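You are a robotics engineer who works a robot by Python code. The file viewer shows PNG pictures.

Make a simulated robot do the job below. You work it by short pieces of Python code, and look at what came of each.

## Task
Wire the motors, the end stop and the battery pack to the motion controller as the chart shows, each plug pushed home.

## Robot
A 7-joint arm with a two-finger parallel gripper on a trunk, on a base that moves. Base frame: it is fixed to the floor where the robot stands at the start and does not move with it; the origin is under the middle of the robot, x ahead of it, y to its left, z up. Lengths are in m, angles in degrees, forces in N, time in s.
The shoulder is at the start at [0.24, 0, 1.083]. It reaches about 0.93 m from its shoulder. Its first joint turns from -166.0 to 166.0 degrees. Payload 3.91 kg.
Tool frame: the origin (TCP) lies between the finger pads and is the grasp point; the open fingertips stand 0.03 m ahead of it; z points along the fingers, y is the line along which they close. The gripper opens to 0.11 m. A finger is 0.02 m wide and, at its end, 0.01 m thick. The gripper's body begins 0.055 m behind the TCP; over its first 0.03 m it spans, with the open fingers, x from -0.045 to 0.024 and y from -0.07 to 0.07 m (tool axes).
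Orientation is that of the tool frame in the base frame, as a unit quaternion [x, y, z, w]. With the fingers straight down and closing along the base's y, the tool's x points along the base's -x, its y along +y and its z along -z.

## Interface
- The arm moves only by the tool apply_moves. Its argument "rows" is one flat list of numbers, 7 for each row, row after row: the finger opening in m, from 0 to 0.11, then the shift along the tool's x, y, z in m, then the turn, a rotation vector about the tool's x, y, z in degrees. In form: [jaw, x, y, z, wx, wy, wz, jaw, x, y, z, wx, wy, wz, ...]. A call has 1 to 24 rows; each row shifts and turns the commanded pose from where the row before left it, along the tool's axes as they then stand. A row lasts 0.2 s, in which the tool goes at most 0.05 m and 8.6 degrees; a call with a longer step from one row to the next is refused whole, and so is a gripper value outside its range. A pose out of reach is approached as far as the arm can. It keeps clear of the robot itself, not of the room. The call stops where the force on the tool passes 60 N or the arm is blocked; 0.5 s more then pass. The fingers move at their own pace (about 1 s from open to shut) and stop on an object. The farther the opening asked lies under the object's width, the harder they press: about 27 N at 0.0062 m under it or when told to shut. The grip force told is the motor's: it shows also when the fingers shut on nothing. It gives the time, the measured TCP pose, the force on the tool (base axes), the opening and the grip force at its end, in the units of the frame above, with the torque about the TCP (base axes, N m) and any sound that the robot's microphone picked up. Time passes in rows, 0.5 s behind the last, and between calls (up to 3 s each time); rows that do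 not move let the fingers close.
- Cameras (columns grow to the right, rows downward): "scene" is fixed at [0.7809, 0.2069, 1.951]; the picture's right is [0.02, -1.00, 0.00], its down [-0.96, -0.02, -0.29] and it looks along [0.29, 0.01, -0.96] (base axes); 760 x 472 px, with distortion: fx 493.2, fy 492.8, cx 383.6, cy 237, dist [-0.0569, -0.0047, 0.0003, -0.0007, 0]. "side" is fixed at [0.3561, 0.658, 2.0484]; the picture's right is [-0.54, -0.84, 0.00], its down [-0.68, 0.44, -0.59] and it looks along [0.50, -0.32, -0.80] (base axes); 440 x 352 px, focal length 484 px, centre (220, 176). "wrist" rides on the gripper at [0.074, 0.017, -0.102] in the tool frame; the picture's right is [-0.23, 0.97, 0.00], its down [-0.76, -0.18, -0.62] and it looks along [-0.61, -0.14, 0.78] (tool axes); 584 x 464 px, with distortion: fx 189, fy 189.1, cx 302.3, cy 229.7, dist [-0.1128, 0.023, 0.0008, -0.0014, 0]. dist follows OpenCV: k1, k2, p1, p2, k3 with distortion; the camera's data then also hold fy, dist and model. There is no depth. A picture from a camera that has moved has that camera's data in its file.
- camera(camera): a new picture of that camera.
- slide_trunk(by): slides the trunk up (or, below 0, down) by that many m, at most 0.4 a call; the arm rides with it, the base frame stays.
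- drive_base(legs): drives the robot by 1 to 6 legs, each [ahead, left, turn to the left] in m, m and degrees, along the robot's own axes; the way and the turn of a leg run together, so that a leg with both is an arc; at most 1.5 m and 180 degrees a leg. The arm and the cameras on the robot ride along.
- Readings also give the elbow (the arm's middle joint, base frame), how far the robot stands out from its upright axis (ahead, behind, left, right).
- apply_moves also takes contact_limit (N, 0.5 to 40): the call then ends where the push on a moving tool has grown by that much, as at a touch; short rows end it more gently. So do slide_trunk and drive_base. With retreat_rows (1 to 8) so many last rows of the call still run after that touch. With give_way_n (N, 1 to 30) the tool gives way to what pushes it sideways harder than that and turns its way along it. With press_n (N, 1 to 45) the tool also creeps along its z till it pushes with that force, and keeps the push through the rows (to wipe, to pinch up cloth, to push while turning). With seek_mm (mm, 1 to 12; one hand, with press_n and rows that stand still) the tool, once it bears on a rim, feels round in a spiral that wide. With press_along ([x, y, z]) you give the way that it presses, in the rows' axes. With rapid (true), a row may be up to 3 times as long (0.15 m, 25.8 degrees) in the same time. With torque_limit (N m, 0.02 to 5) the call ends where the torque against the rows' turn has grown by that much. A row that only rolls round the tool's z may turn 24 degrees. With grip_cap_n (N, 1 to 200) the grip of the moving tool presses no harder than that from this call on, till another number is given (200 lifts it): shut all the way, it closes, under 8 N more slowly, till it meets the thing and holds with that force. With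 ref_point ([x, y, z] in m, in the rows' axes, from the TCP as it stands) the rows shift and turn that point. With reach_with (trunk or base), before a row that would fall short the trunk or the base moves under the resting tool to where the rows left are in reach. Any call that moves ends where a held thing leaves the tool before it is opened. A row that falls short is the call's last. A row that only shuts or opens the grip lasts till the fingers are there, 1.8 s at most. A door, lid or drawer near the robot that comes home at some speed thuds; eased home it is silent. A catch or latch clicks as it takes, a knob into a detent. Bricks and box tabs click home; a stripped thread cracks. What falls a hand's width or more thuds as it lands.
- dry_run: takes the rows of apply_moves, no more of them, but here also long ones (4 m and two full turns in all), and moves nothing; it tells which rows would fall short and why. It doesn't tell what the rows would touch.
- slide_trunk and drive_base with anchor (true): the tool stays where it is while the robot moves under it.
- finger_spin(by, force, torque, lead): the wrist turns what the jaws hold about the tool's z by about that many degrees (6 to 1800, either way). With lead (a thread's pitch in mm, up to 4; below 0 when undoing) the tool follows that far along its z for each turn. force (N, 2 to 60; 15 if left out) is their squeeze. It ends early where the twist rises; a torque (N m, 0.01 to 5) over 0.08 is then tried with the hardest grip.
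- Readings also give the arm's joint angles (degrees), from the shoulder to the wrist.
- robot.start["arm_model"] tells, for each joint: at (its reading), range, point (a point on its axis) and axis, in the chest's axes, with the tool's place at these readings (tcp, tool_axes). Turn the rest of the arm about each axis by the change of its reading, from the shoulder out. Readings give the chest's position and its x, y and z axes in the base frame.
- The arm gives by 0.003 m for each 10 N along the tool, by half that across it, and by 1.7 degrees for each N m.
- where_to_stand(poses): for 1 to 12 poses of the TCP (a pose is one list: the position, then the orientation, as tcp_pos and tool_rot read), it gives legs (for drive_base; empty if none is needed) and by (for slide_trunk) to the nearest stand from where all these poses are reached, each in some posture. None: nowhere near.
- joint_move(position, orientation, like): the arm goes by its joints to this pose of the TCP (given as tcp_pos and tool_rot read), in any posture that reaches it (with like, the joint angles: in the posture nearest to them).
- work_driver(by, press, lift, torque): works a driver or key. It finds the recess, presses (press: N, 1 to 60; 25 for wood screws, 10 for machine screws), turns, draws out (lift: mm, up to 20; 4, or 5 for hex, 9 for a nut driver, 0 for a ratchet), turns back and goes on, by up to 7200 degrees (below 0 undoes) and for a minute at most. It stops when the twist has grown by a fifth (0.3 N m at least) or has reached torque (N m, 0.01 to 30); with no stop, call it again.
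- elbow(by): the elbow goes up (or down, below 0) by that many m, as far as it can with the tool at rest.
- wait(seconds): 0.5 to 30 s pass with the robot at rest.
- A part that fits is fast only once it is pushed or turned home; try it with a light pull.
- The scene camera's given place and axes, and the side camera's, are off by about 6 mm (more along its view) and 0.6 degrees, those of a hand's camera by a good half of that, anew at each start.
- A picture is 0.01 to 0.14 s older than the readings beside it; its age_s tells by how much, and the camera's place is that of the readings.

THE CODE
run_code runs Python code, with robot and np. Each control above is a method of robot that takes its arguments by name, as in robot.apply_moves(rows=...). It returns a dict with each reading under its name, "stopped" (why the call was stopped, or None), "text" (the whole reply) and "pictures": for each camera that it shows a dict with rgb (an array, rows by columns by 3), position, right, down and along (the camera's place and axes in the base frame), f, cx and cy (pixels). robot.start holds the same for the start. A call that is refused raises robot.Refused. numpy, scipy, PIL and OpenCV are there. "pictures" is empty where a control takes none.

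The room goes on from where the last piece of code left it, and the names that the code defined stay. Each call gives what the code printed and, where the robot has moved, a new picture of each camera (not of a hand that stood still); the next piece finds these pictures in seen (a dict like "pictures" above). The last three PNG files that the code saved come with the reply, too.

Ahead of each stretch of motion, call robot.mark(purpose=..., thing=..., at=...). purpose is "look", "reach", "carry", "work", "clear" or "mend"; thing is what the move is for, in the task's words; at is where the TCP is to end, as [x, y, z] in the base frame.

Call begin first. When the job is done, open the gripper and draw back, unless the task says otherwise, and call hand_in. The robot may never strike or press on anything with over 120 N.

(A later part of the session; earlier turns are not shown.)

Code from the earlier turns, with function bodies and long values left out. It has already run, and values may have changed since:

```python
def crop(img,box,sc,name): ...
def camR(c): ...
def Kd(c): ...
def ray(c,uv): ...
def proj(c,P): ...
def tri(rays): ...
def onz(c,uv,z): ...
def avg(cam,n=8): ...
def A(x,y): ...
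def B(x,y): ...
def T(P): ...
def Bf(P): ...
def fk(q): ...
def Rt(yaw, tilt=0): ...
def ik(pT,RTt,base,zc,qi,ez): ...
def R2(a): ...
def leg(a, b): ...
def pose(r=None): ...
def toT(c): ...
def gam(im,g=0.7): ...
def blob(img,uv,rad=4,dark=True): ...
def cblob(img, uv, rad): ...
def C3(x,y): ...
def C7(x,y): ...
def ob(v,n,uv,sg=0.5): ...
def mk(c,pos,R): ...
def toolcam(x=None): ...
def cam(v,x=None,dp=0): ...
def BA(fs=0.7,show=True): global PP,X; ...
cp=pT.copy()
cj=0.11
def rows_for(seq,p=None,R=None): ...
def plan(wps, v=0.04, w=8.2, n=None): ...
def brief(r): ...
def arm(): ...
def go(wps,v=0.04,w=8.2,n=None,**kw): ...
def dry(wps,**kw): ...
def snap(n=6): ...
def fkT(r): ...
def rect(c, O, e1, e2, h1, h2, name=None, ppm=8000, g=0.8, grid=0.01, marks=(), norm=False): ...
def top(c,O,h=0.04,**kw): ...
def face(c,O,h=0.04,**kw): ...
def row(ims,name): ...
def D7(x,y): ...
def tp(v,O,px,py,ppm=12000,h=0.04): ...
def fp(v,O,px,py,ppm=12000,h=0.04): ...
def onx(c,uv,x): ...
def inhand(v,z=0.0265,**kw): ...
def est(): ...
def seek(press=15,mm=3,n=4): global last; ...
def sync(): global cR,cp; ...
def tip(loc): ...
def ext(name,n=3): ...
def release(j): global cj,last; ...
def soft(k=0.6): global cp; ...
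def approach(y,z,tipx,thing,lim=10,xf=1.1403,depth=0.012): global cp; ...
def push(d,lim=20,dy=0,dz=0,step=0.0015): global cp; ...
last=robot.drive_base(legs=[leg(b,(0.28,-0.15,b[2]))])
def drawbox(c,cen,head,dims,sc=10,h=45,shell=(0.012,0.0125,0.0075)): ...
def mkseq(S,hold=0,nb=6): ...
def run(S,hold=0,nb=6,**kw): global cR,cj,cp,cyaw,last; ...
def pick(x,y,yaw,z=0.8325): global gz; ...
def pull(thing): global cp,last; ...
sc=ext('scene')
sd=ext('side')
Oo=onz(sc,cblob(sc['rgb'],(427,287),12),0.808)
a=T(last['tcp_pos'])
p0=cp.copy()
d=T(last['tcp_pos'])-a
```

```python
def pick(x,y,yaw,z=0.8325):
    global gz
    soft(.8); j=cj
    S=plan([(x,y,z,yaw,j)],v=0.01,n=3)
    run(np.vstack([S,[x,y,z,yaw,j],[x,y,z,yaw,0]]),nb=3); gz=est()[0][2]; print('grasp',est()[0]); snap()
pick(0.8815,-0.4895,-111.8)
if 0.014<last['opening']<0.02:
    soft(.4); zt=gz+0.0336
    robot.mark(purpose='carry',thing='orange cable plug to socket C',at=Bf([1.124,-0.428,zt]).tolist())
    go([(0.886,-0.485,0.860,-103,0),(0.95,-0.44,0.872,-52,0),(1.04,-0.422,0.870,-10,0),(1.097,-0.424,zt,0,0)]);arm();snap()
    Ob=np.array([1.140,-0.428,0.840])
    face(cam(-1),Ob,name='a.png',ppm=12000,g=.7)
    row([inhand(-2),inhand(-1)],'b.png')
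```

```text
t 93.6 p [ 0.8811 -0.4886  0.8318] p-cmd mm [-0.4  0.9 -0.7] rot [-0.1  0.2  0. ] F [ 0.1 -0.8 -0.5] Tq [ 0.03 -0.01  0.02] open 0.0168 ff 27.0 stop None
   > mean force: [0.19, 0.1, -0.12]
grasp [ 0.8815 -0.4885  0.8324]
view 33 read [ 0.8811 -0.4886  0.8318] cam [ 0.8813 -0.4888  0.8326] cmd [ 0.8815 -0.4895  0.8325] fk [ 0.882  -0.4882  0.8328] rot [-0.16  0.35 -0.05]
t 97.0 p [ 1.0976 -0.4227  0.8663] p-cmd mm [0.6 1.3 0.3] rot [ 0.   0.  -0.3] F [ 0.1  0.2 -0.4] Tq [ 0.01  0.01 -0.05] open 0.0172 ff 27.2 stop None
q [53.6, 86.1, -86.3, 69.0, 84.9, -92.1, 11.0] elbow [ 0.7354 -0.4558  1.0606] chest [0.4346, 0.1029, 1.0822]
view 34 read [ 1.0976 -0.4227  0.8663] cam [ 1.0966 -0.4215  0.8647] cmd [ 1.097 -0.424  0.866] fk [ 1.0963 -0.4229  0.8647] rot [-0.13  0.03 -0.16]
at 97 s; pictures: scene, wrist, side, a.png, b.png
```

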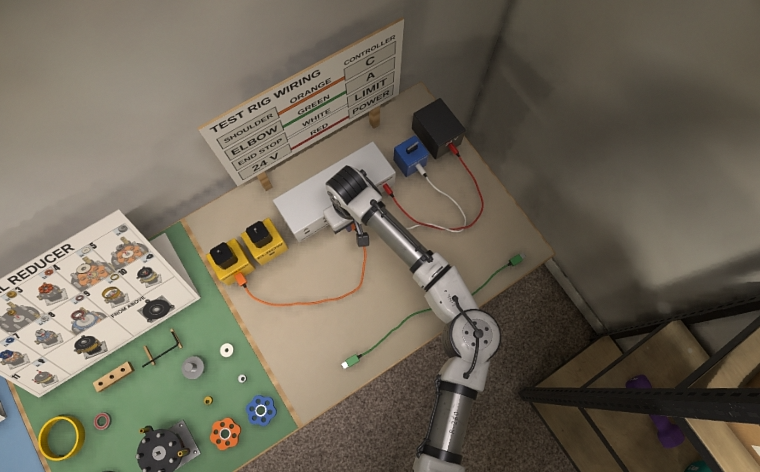

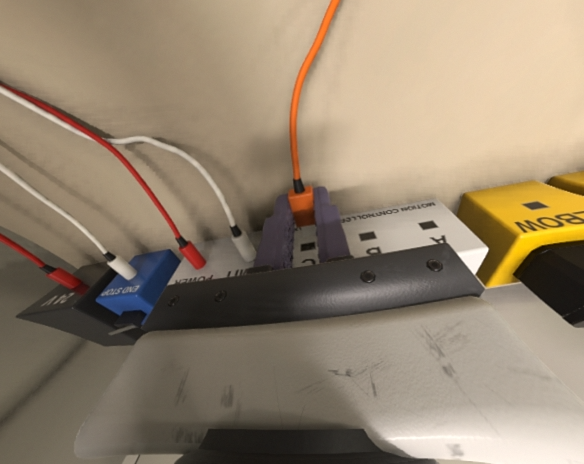

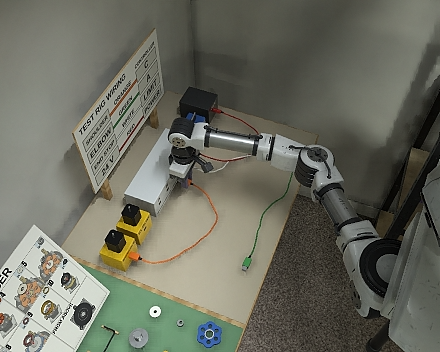

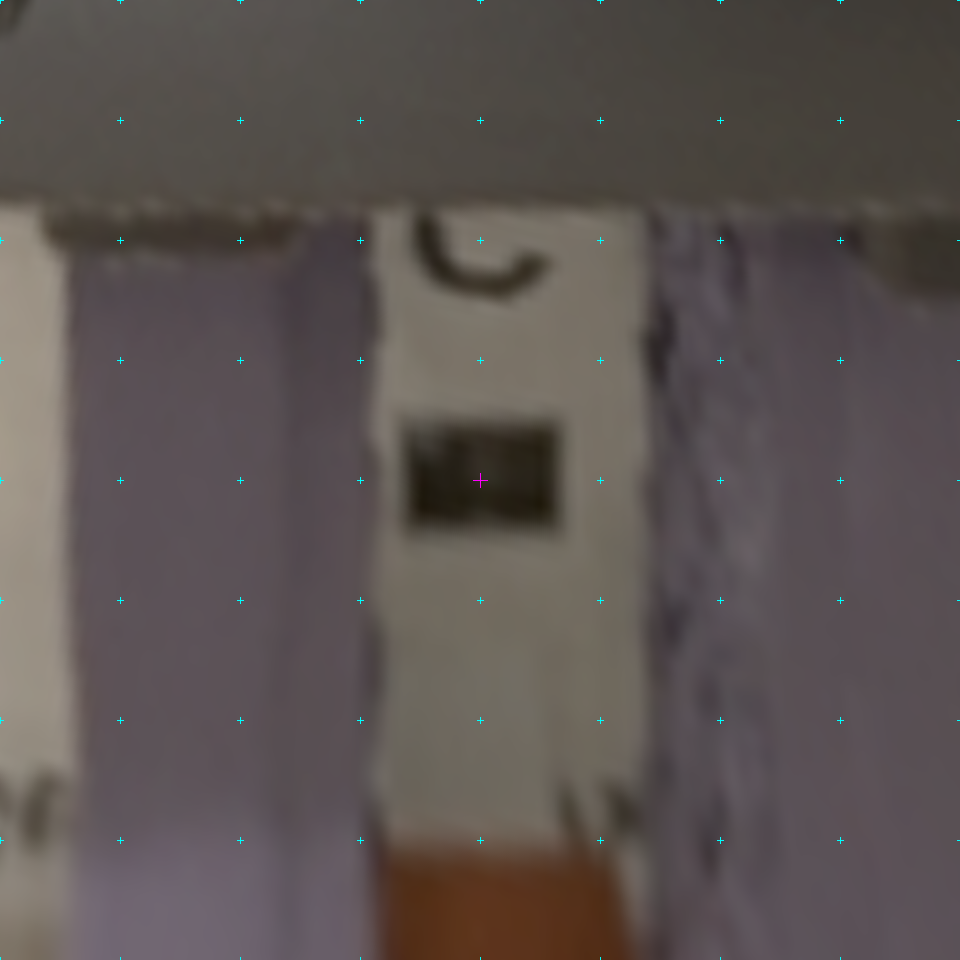

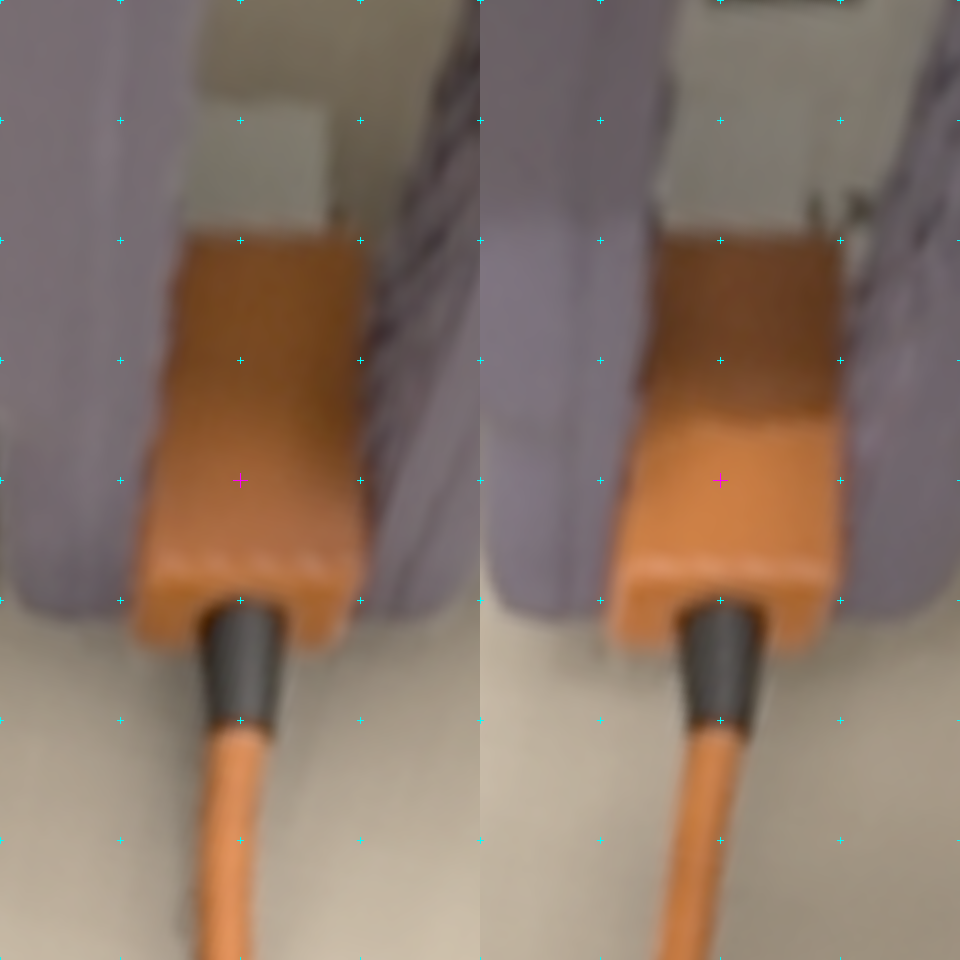

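```python
def pull(thing):
    global last,cp
    robot.mark(purpose='work',thing=thing+': light pull',at=last['tcp_pos'])
    a=T(last['tcp_pos']); F=T(last['force']); f0=max(-F[0],0); d0=f0*0.00025
    p0=cp.copy(); S=[(p0[0]-d0-0.0005*i,p0[1],p0[2],0,0) for i in range(6)]
    run(S,contact_limit=float(2.5+f0))
    d=T(last['tcp_pos'])-a; print('pulled mm',np.round(d*1e3,1)); return d[0]
approach(-0.4281,0.8659,0.029,'orange cable plug into socket C',lim=16,xf=1.140,depth=0.012)
snapped='snap' in last['text']
snap(); row([inhand(-2),inhand(-1)],'a.png')
if snapped: pull('orange cable plug in socket C')
sc=ext('scene');sd=ext('side')
Og=onz(sc,cblob(sc['rgb'],(352,360),12),0.808);print(Og)
row([top(sc,Og,.05,ppm=6000),top(cam(27),Og+[0,0,.0045],.05,ppm=6000)],'b.png')
```

```text
t 98.1 p [ 1.1056 -0.4303  0.8662] p-cmd mm [ 0.6 -2.2  0.3] rot [-0.  -0.1 -0.3] F [-0.   0.5  0.1] Tq [ 0.    0.02 -0.01] open 0.0172 ff 26.8 stop None
pre [ 1.1046 -0.4305  0.8655]
t 100.7 p [ 1.1236 -0.429   0.8663] p-cmd mm [-3.1 -0.9  0.4] rot [-0.1  0.5 -0.3] F [-9.3  0.7  0.1] Tq [-0.01  0.23  0.02] open 0.0172 ff 27.4 stop None
   > heard: snap
est [ 1.1234 -0.4286  0.8662] depth mm 12.4
view 35 read [ 1.1236 -0.429   0.8663] cam [ 1.1233 -0.4284  0.8665] cmd [ 1.1267 -0.4281  0.8659] fk [ 1.1232 -0.4284  0.8657] rot [-0.05  0.45 -0.34]
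t 102.0 p [ 1.1233 -0.4289  0.866 ] p-cmd mm [ 1.5 -0.8  0.1] rot [-0.2 -0.3 -0.4] F [ 6.  -1.2 -3.9] Tq [-0.04 -0.04 -0.04] open 0.0172 ff 27.5 stop None
pulled mm [-0.3  0.1 -0.3]
[ 0.8346 -0.254   0.808 ]
at 102 s; pictures: scene, wrist, side, a.png, b.png
```

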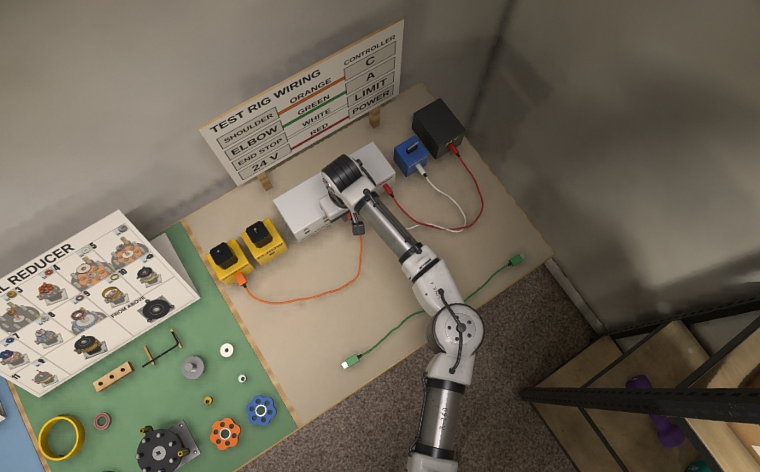

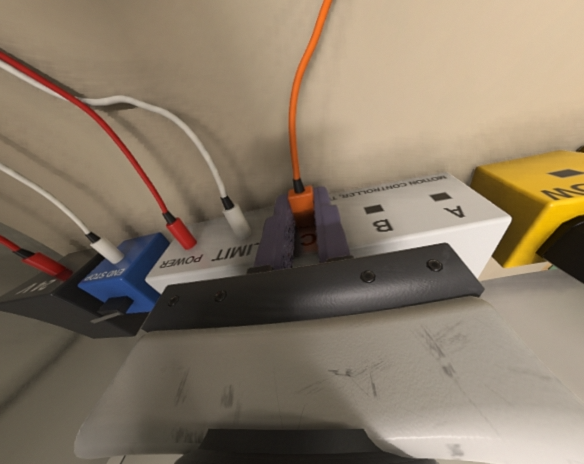

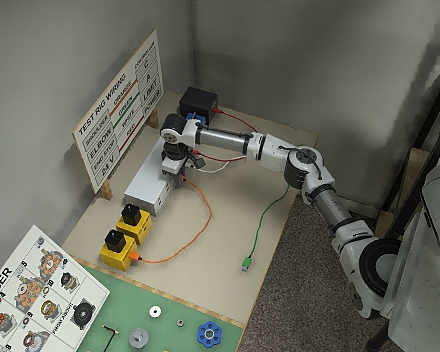

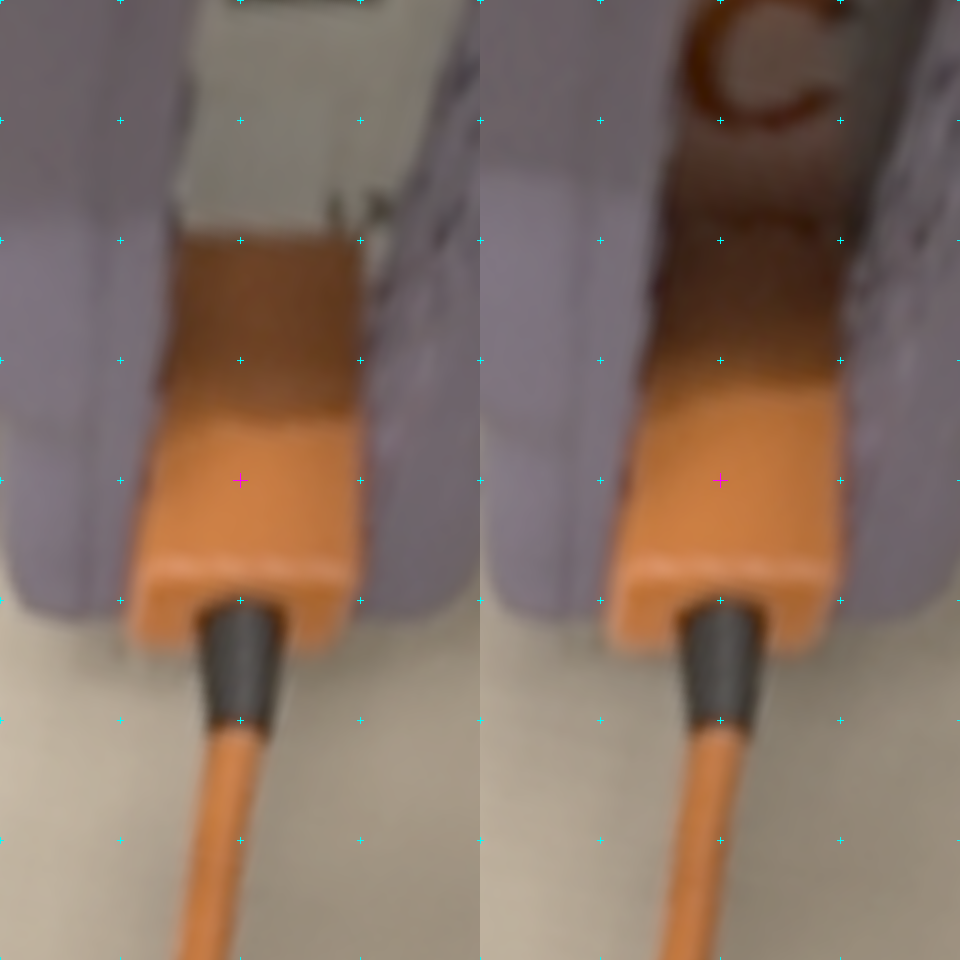

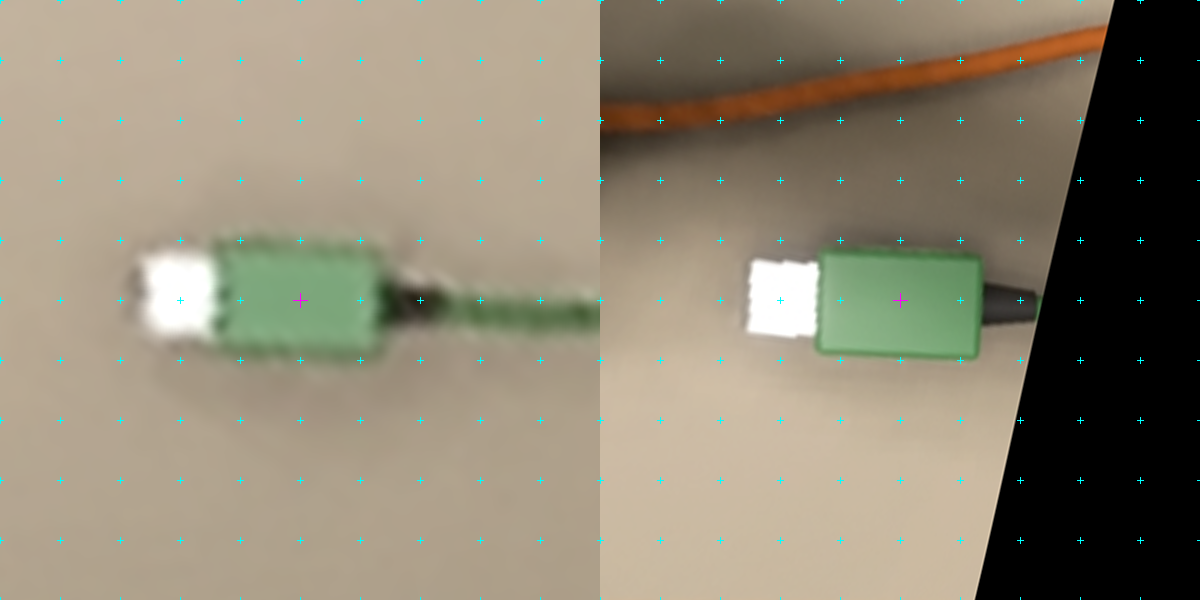

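```python
robot.mark(purpose='clear',thing='orange cable plug in socket C',at=Bf([1.117,-0.428,0.893]).tolist())
release(0.032); snap(); cp[0]-=0.001
robot.mark(purpose='reach',thing='green cable plug for the elbow motor',at=Bf([0.8338,-0.2608,0.834]).tolist())
TILT=10
S=plan([(1.117,-0.428,0.893,0,.032),(0.97,-0.34,0.90,46,.038),(0.8338,-0.2608,0.862,88,.038),(0.8338,-0.2608,0.847,88,.038)])
run(S,hold=2,nb=10);arm();snap()
row([top(cam(-1),(0.834,-0.254,0.8125),ppm=12000),inhand(-2)],'a.png')
```

```text
t 103.7 p [ 1.1235 -0.4288  0.866 ] p-cmd mm [ 1.6 -0.7  0.1] rot [-0.2 -0.3 -0.4] F [0.2 0.1 0.9] Tq [-0.01 -0.    0.  ] open 0.0319 ff 0.0 stop None
   > mean force: [-0.34, -0.11, -0.34]
sync [ 1.1235 -0.4282  0.8652]
view 36 read [ 1.1235 -0.4288  0.866 ] cam [ 1.1233 -0.4278  0.8646] cmd [ 1.1235 -0.4282  0.8652] fk [ 1.1237 -0.4281  0.8649] rot [0. 0. 0.]
t 106.9 p [ 0.8301 -0.2635  0.8511] p-cmd mm [-3.7 -2.7  4.1] rot [-0.1  0.1  0.5] F [0.5 0.5 1.2] Tq [-0.02  0.01 -0.01] open 0.0379 ff 0.0 stop None
q [85.9, 77.3, -90.2, 134.9, 87.9, -91.8, -43.8] elbow [ 0.5491 -0.5216  1.0028] chest [0.435, 0.1043, 1.0826]
view 37 read [ 0.8301 -0.2635  0.8511] cam [ 0.8307 -0.2623  0.8511] cmd [ 0.8338 -0.2608  0.847 ] fk [ 0.8316 -0.2625  0.8508] rot [0.02 0.15 0.46]
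at 107 s; pictures: scene, wrist, side, a.png
```

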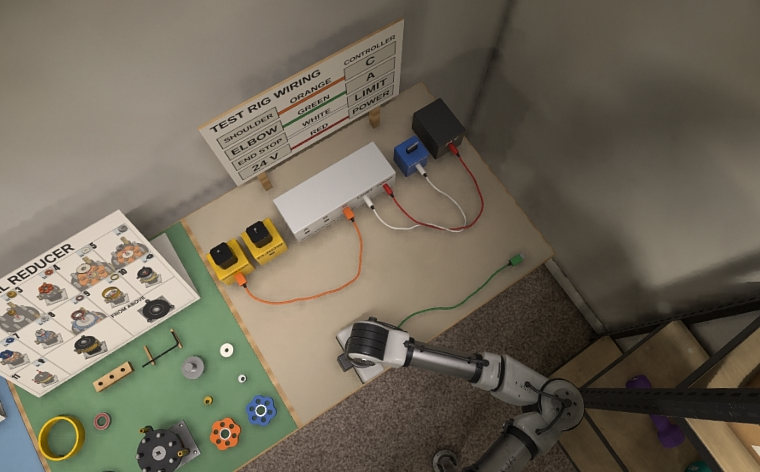

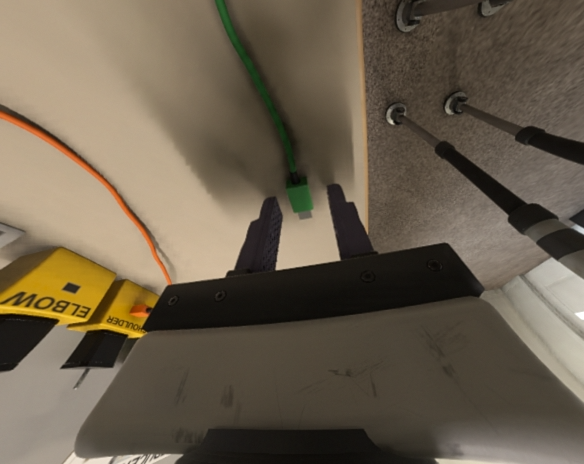

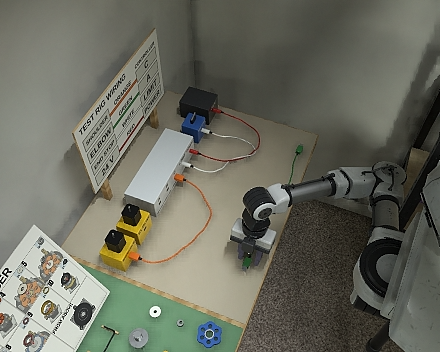

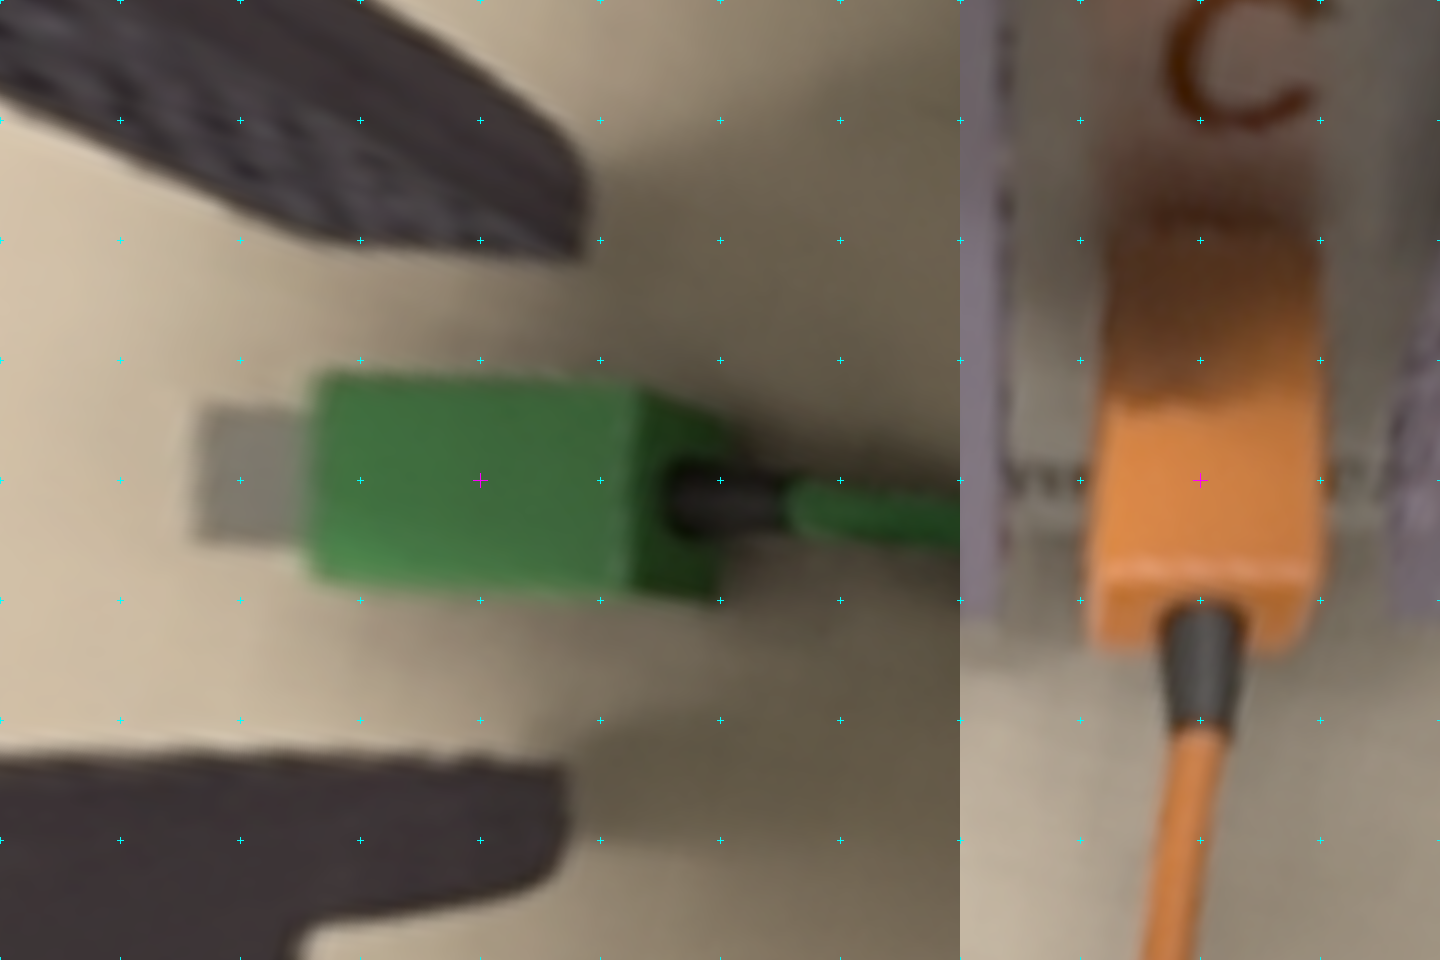

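```python
pick(0.8338,-0.2603,88,z=0.8342)
if 0.014<last['opening']<0.02:
    soft(.4); zt=gz+0.0336
    robot.mark(purpose='carry',thing='green cable plug to the elbow motor',at=Bf([1.118,-0.228,zt]).tolist())
    go([(0.846,-0.260,0.861,82,0),(0.95,-0.243,0.875,40,0),(1.045,-0.226,0.871,7,0),(1.093,-0.224,zt,0,0)]);arm();snap()
    Ob=np.array([1.139,-0.228,0.840])
    face(cam(-1),Ob,name='a.png',ppm=12000,g=.7)
    row([inhand(29),inhand(-2),inhand(-1)],'b.png')
```

```text
t 108.8 p [ 0.8338 -0.2614  0.8351] p-cmd mm [-0.  -1.1  0.9] rot [-0.   0.2  0.4] F [0.4 0.2 0. ] Tq [-0.01  0.02  0.  ] open 0.0166 ff 27.5 stop None
   > mean force: [0.11, -0.13, -0.02]
grasp [ 0.8338 -0.261   0.8349]
view 38 read [ 0.8338 -0.2614  0.8351] cam [ 0.834  -0.2617  0.8349] cmd [ 0.8338 -0.2603  0.8342] fk [ 0.8337 -0.2599  0.8346] rot [-0.04  0.29  0.32]
t 111.9 p [ 1.0937 -0.2221  0.8673] p-cmd mm [ 0.7  1.9 -1.2] rot [0.1 0.4 0.5] F [ 0.1 -0.3 -0.1] Tq [-0.03  0.04  0.  ] open 0.0166 ff 27.4 stop None
q [47.3, 80.8, -83.1, 93.0, 75.0, -89.9, 39.5] elbow [ 0.7668 -0.4255  1.0296] chest [0.4351, 0.1043, 1.0826]
view 39 read [ 1.0937 -0.2221  0.8673] cam [ 1.0944 -0.2226  0.8673] cmd [ 1.093  -0.224   0.8685] fk [ 1.0949 -0.2216  0.8673] rot [-0.08  0.46  0.36]
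at 112 s; pictures: scene, wrist, side, a.png, b.png
```

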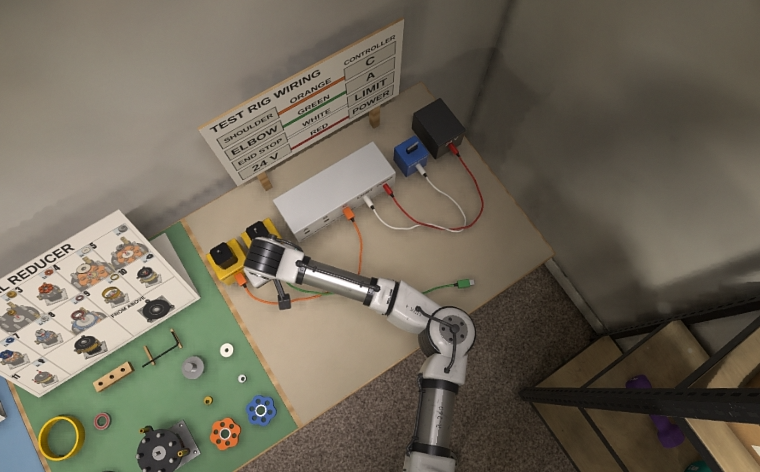

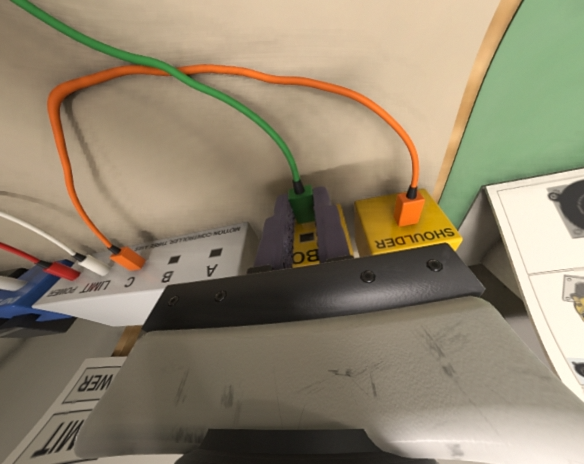

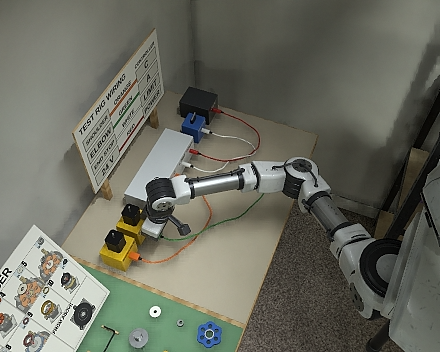

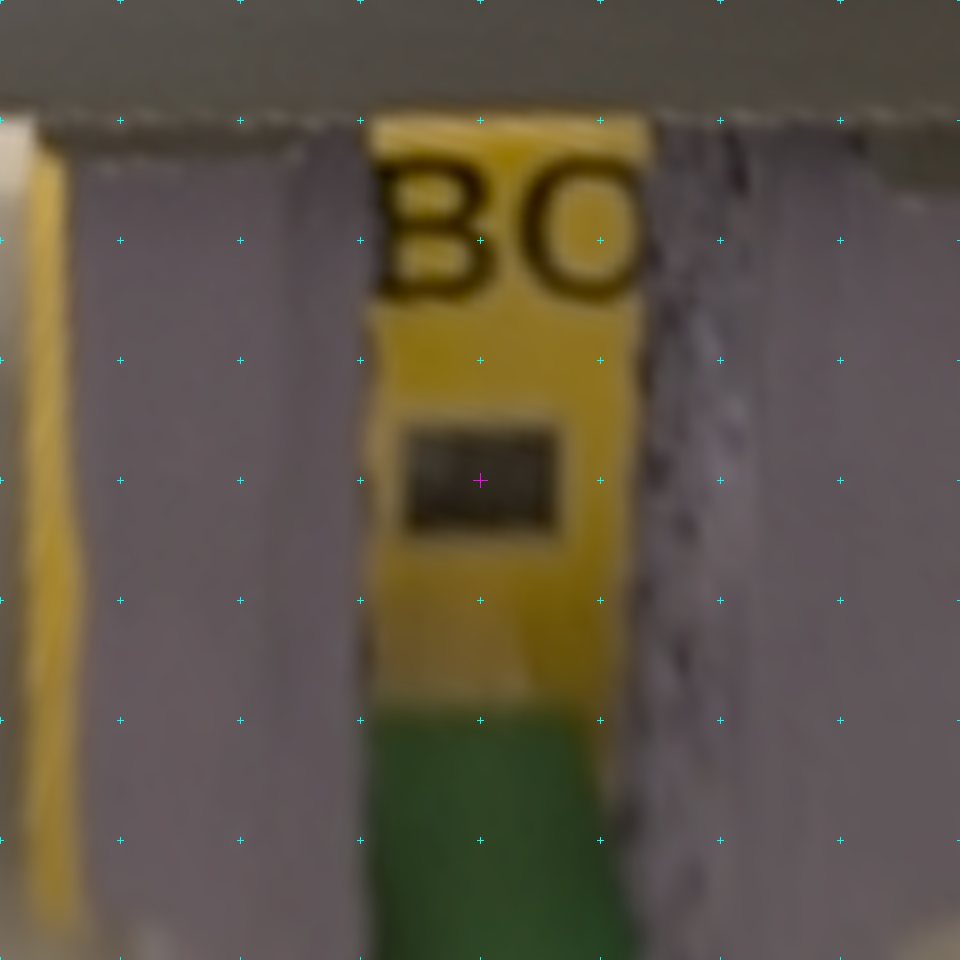

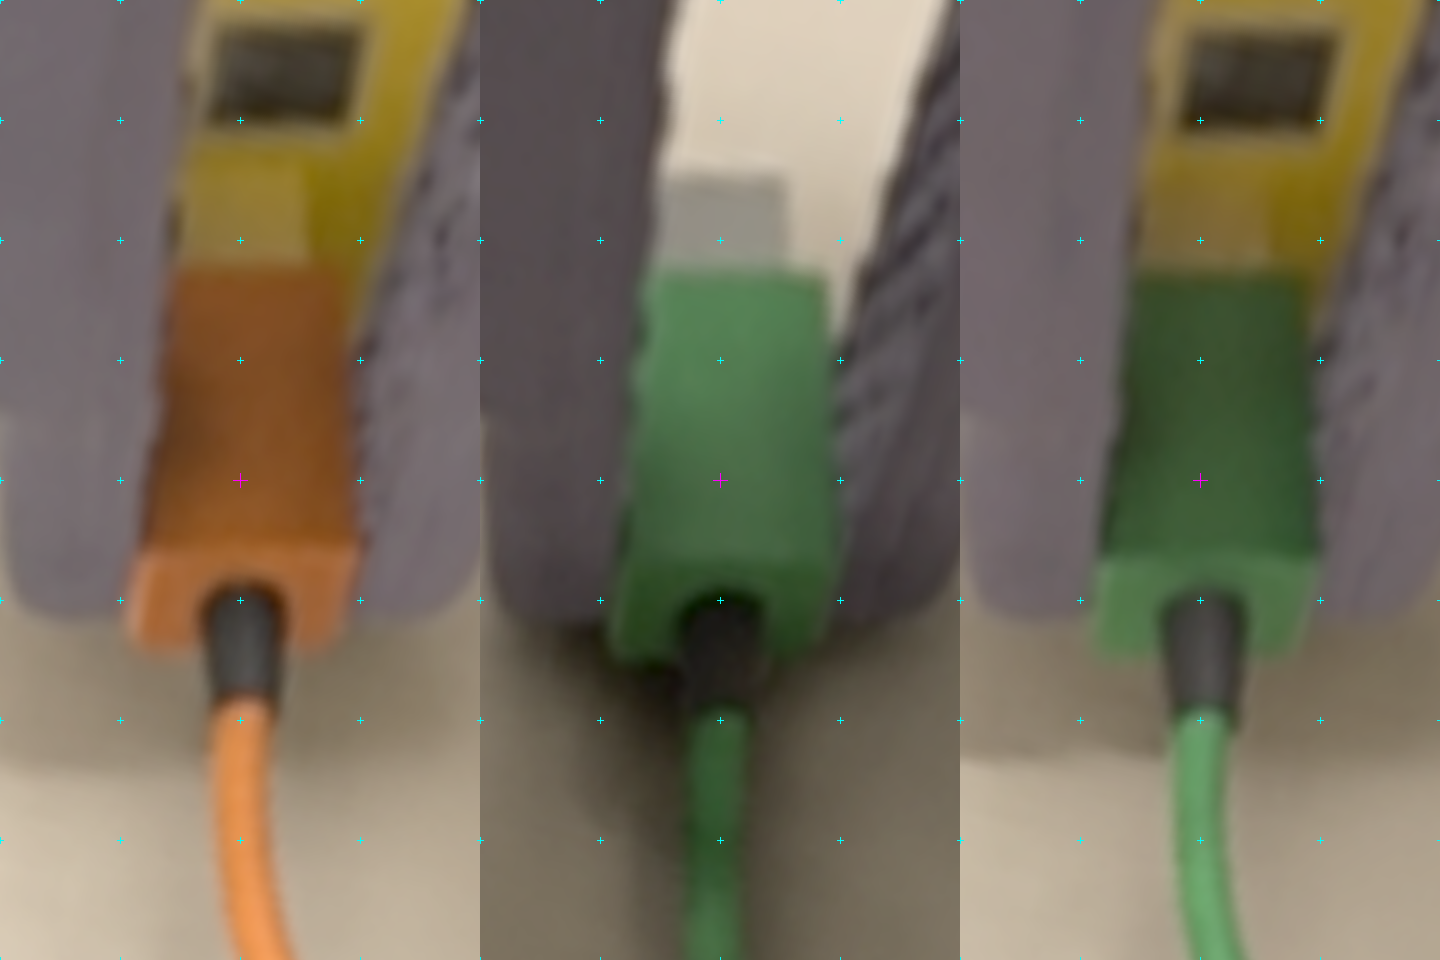

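```python
approach(-0.228,0.8685,0.033,'green cable plug into the elbow motor',lim=16,xf=1.1392,depth=0.012)
snapped='snap' in last['text']
snap(); row([inhand(-2),inhand(-1)],'a.png')
if snapped: pull('green cable plug in the elbow motor')
sc=ext('scene');sd=ext('side')
Og=onz(sc,(460,285),0.808);print(Og)
row([top(sc,Og,.06,ppm=6000),top(sd,Og,.06,ppm=6000)],'b.png')
```

```text
t 112.9 p [ 1.0986 -0.2282  0.8676] p-cmd mm [-1.6 -0.2 -0.9] rot [-0.   0.5  0.5] F [ 0.2  0.6 -0.1] Tq [-0.02  0.02 -0.03] open 0.0166 ff 27.1 stop None
pre [ 1.0993 -0.2275  0.867 ]
t 115.5 p [ 1.1185 -0.2281  0.8683] p-cmd mm [-3.1 -0.1 -0.2] rot [-0.1  1.3  0.7] F [-9.5 -1.4 -0.7] Tq [-0.03  0.33 -0.02] open 0.0166 ff 27.3 stop None
   > heard: snap
est [ 1.1189 -0.2278  0.8684] depth mm 12.7
view 40 read [ 1.1185 -0.2281  0.8683] cam [ 1.1188 -0.2281  0.8682] cmd [ 1.1216 -0.228   0.8685] fk [ 1.1194 -0.2272  0.8686] rot [-0.08  1.16  0.41]
t 116.8 p [ 1.1182 -0.228   0.868 ] p-cmd mm [ 1.4 -0.  -0.5] rot [-0.1  0.4  0.3] F [ 2.3 -0.5 -3.3] Tq [-0.06  0.05 -0.04] open 0.0166 ff 27.1 stop None
pulled mm [-0.3  0.1 -0.3]
[ 0.8407 -0.5578  0.808 ]
at 117 s; pictures: scene, wrist, side, a.png, b.png
```

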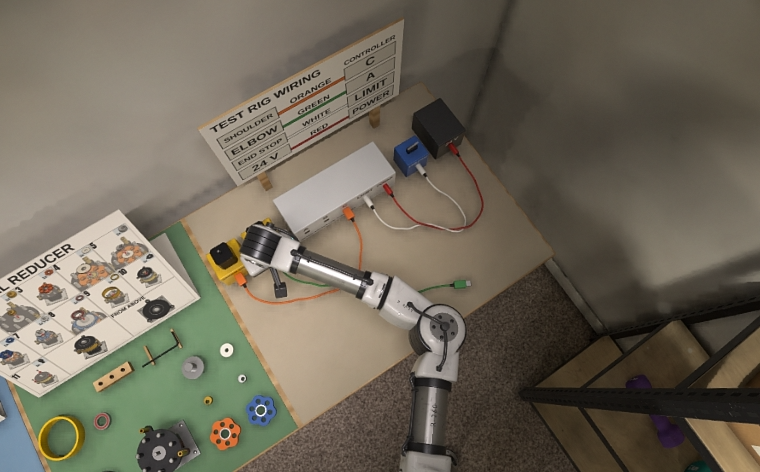

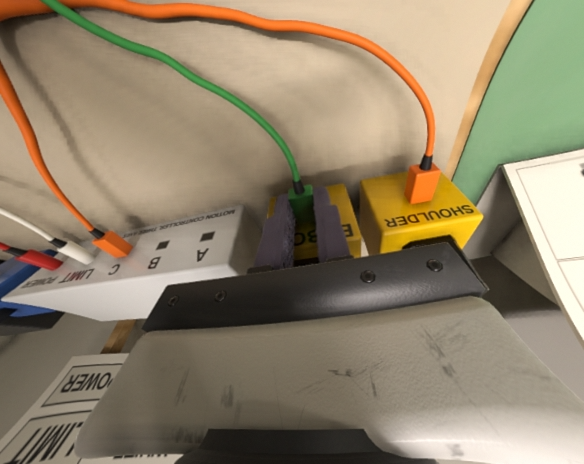

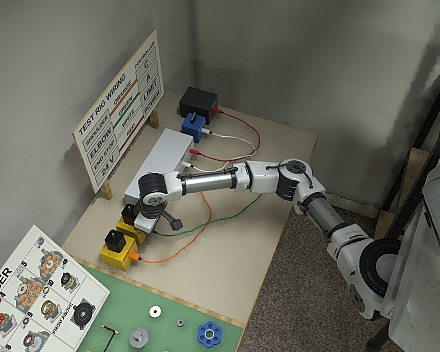

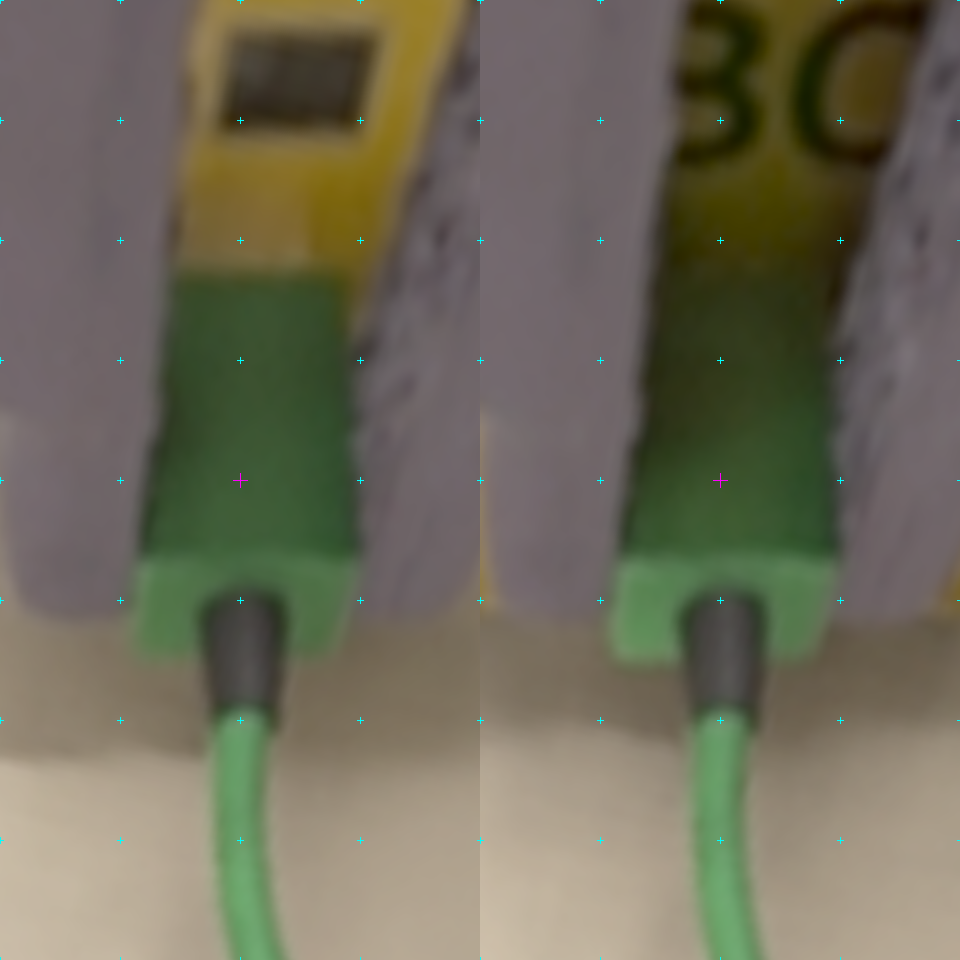

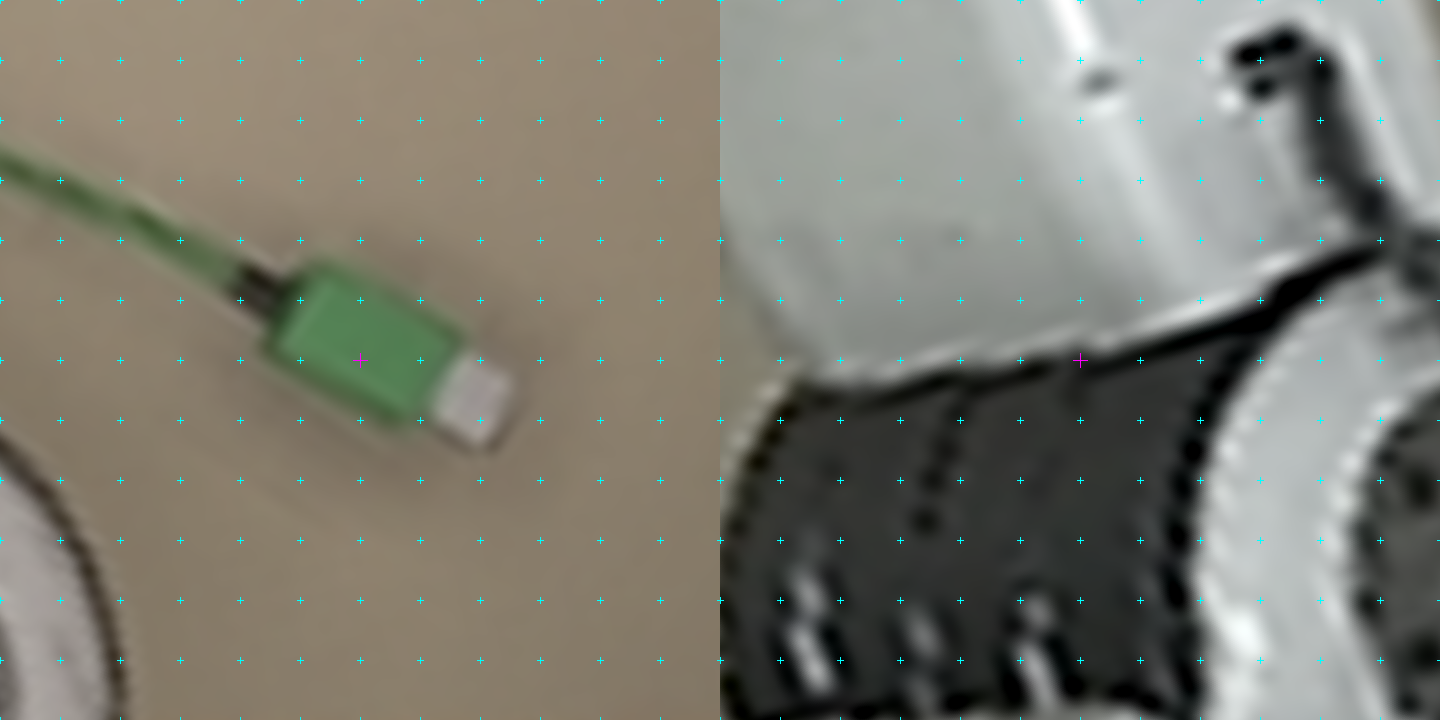

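```python
robot.mark(purpose='clear',thing='green cable plug in the elbow motor',at=Bf([1.108,-0.229,0.896]).tolist())
release(0.032); snap()
robot.mark(purpose='reach',thing='green cable plug for socket A',at=Bf([0.844,-0.5585,0.833]).tolist())
TILT=0
S=plan([(1.108,-0.229,0.896,0,.032),(0.975,-0.40,0.90,-62,.038),(0.844,-0.5585,0.861,-119,.038),(0.844,-0.5585,0.845,-119,.038)])
run(S,hold=2,nb=10);arm();snap()
row([top(cam(-1),(0.843,-0.5603,0.8125),ppm=12000),inhand(-2)],'a.png')
```

```text
t 117.6 p [ 1.1175 -0.2281  0.8698] p-cmd mm [ 0.7 -0.1  1.3] rot [-0.1  0.4  0.3] F [-0.  -0.4 -0.1] Tq [-0.01 -0.03  0.  ] open 0.0317 ff 0.1 stop None
   > mean force: [1.6, 0.17, -1.28]
sync [ 1.1176 -0.2272  0.8699]
view 41 read [ 1.1175 -0.2281  0.8698] cam [ 1.1172 -0.2271  0.8702] cmd [ 1.1176 -0.2272  0.8699] fk [ 1.1183 -0.2264  0.8697] rot [0. 0. 0.]
t 121.6 p [ 0.8445 -0.5591  0.8416] p-cmd mm [ 0.5 -0.6 -3.4] rot [ 0.2 -0.1  0.1] F [0.4 0.4 0.2] Tq [ 0.02 -0.01 -0.01] open 0.0377 ff 0.1 stop None
q [96.4, 79.5, -86.5, 101.3, 80.6, -95.3, 118.9] elbow [ 0.4855 -0.5258  1.0212] chest [0.435, 0.1044, 1.0825]
view 42 read [ 0.8445 -0.5591  0.8416] cam [ 0.8451 -0.5582  0.841 ] cmd [ 0.844  -0.5585  0.845 ] fk [ 0.8449 -0.5589  0.8421] rot [ 0.32 -0.03  0.05]
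at 122 s; pictures: scene, wrist, side, a.png
```

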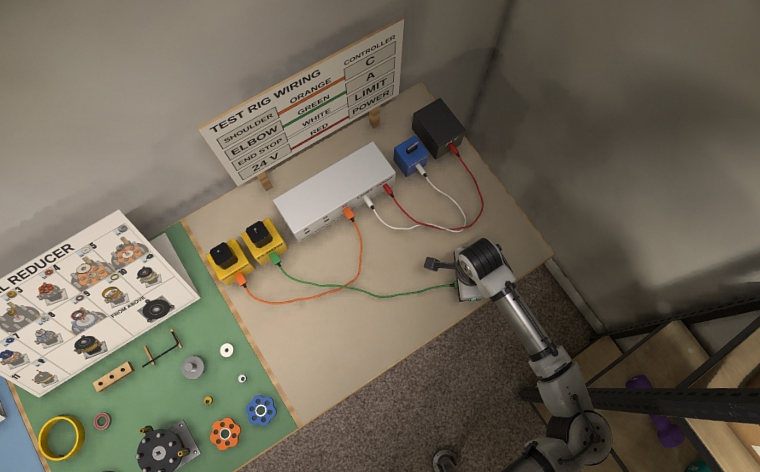

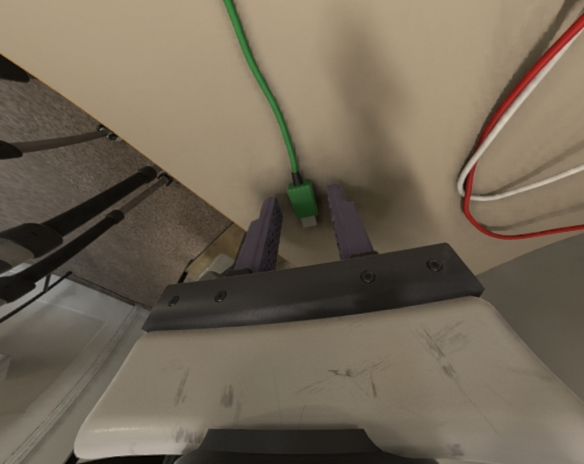

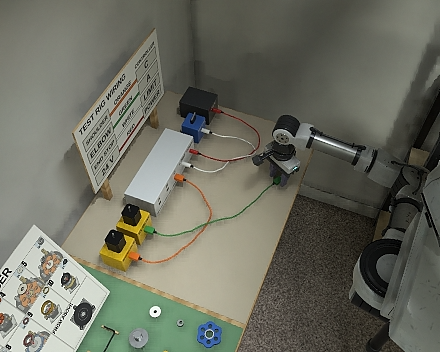

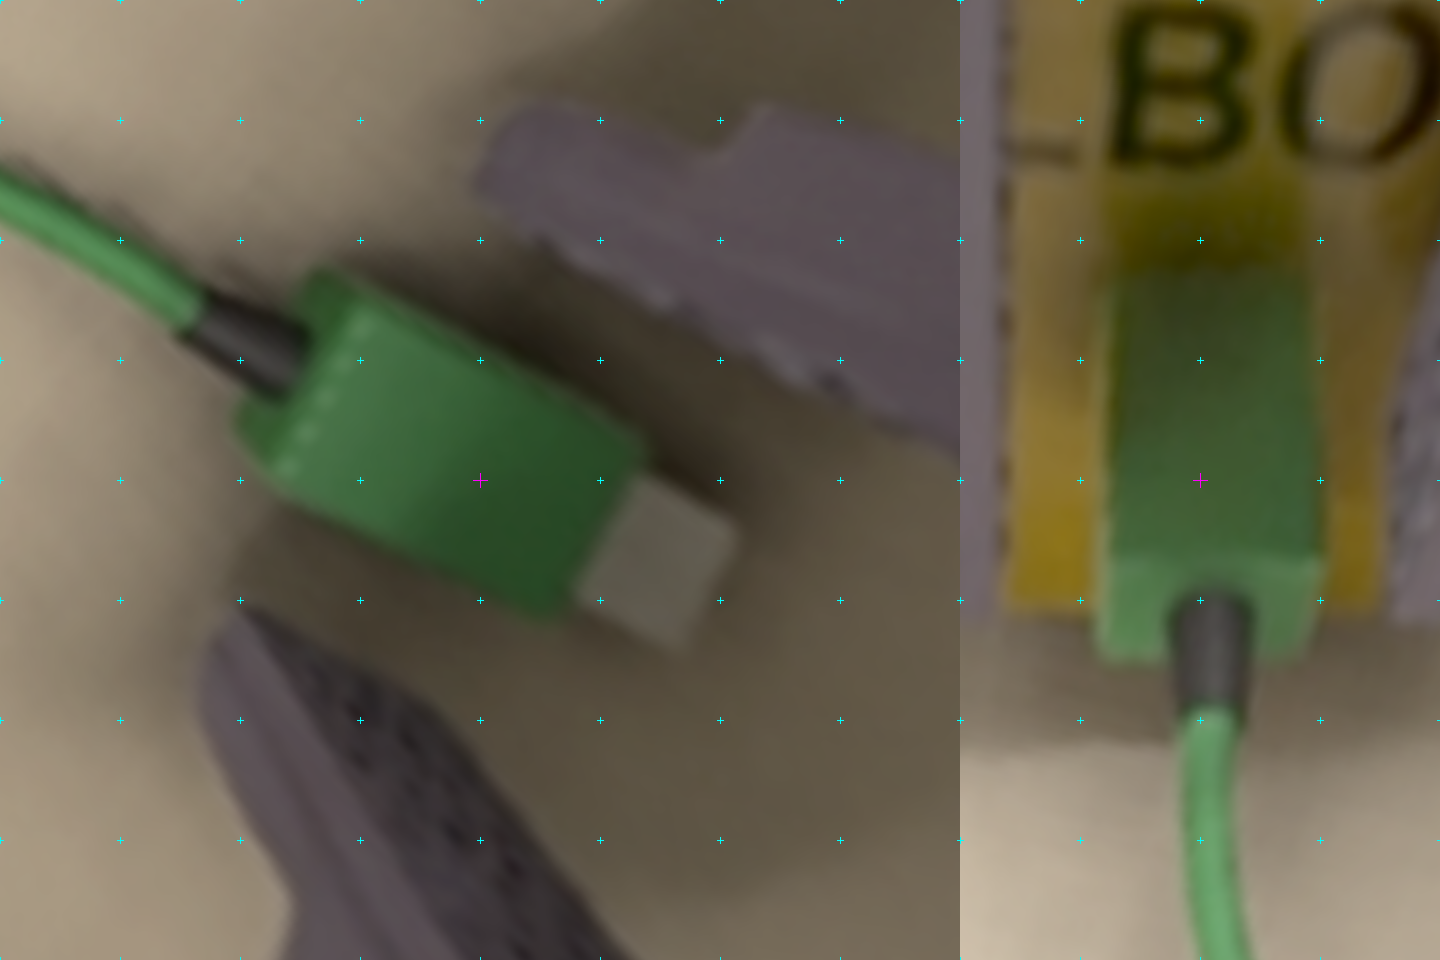

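```python
print('orange arch',tri([ray(cam('sc'),(359,275)),ray(cam('sd'),(211,217))]))
pick(0.845,-0.557,-117.5)
if 0.014<last['opening']<0.02:
    soft(.4); zt=gz+0.0336
    robot.mark(purpose='carry',thing='green cable plug to socket A',at=Bf([1.124,-0.322,zt]).tolist())
    go([(0.852,-0.55,0.860,-108,0),(0.93,-0.44,0.885,-55,0),(1.02,-0.345,0.892,-12,0),(1.07,-0.32,0.877,0,0),(1.097,-0.318,zt,0,0)]);arm();snap()
    Ob=np.array([1.1395,-0.322,0.840])
    face(cam(-1),Ob,name='a.png',ppm=12000,g=.7)
    row([inhand(33),inhand(-2),inhand(-1)],'b.png')
```

```text
orange arch (array([ 0.9983, -0.3761,  0.7639]), [np.float64(0.001729893859624899), np.float64(0.0017298938596249757)])
t 123.3 p [ 0.844  -0.5577  0.8326] p-cmd mm [-1.  -0.7  0.1] rot [ 0.3 -0.1  0. ] F [-0.2 -0.7  1.4] Tq [-0.03  0.04 -0.01] open 0.017 ff 27.3 stop None
   > mean force: [0.05, -0.26, 0.52]
grasp [ 0.8443 -0.5578  0.8332]
view 43 read [ 0.844  -0.5577  0.8326] cam [ 0.8442 -0.5579  0.8335] cmd [ 0.845  -0.557   0.8325] fk [ 0.8446 -0.5577  0.8336] rot [ 0.17 -0.14  0.05]
t 127.2 p [ 1.0951 -0.3167  0.87  ] p-cmd mm [-1.9  1.3  3.2] rot [ 0.  -0.3  0.1] F [-0.6 -0.3 -0.1] Tq [-0.02 -0.02  0.03] open 0.017 ff 26.7 stop None
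q [49.9, 85.9, -86.3, 80.0, 85.3, -92.6, 25.4] elbow [ 0.7539 -0.4431  1.0594] chest [0.435, 0.1044, 1.0821]
view 44 read [ 1.0951 -0.3167  0.87  ] cam [ 1.0963 -0.3162  0.8698] cmd [ 1.097  -0.318   0.8668] fk [ 1.0962 -0.3161  0.8691] rot [ 0.23 -0.4   0.14]
at 127 s; pictures: scene, wrist, side, a.png, b.png
```

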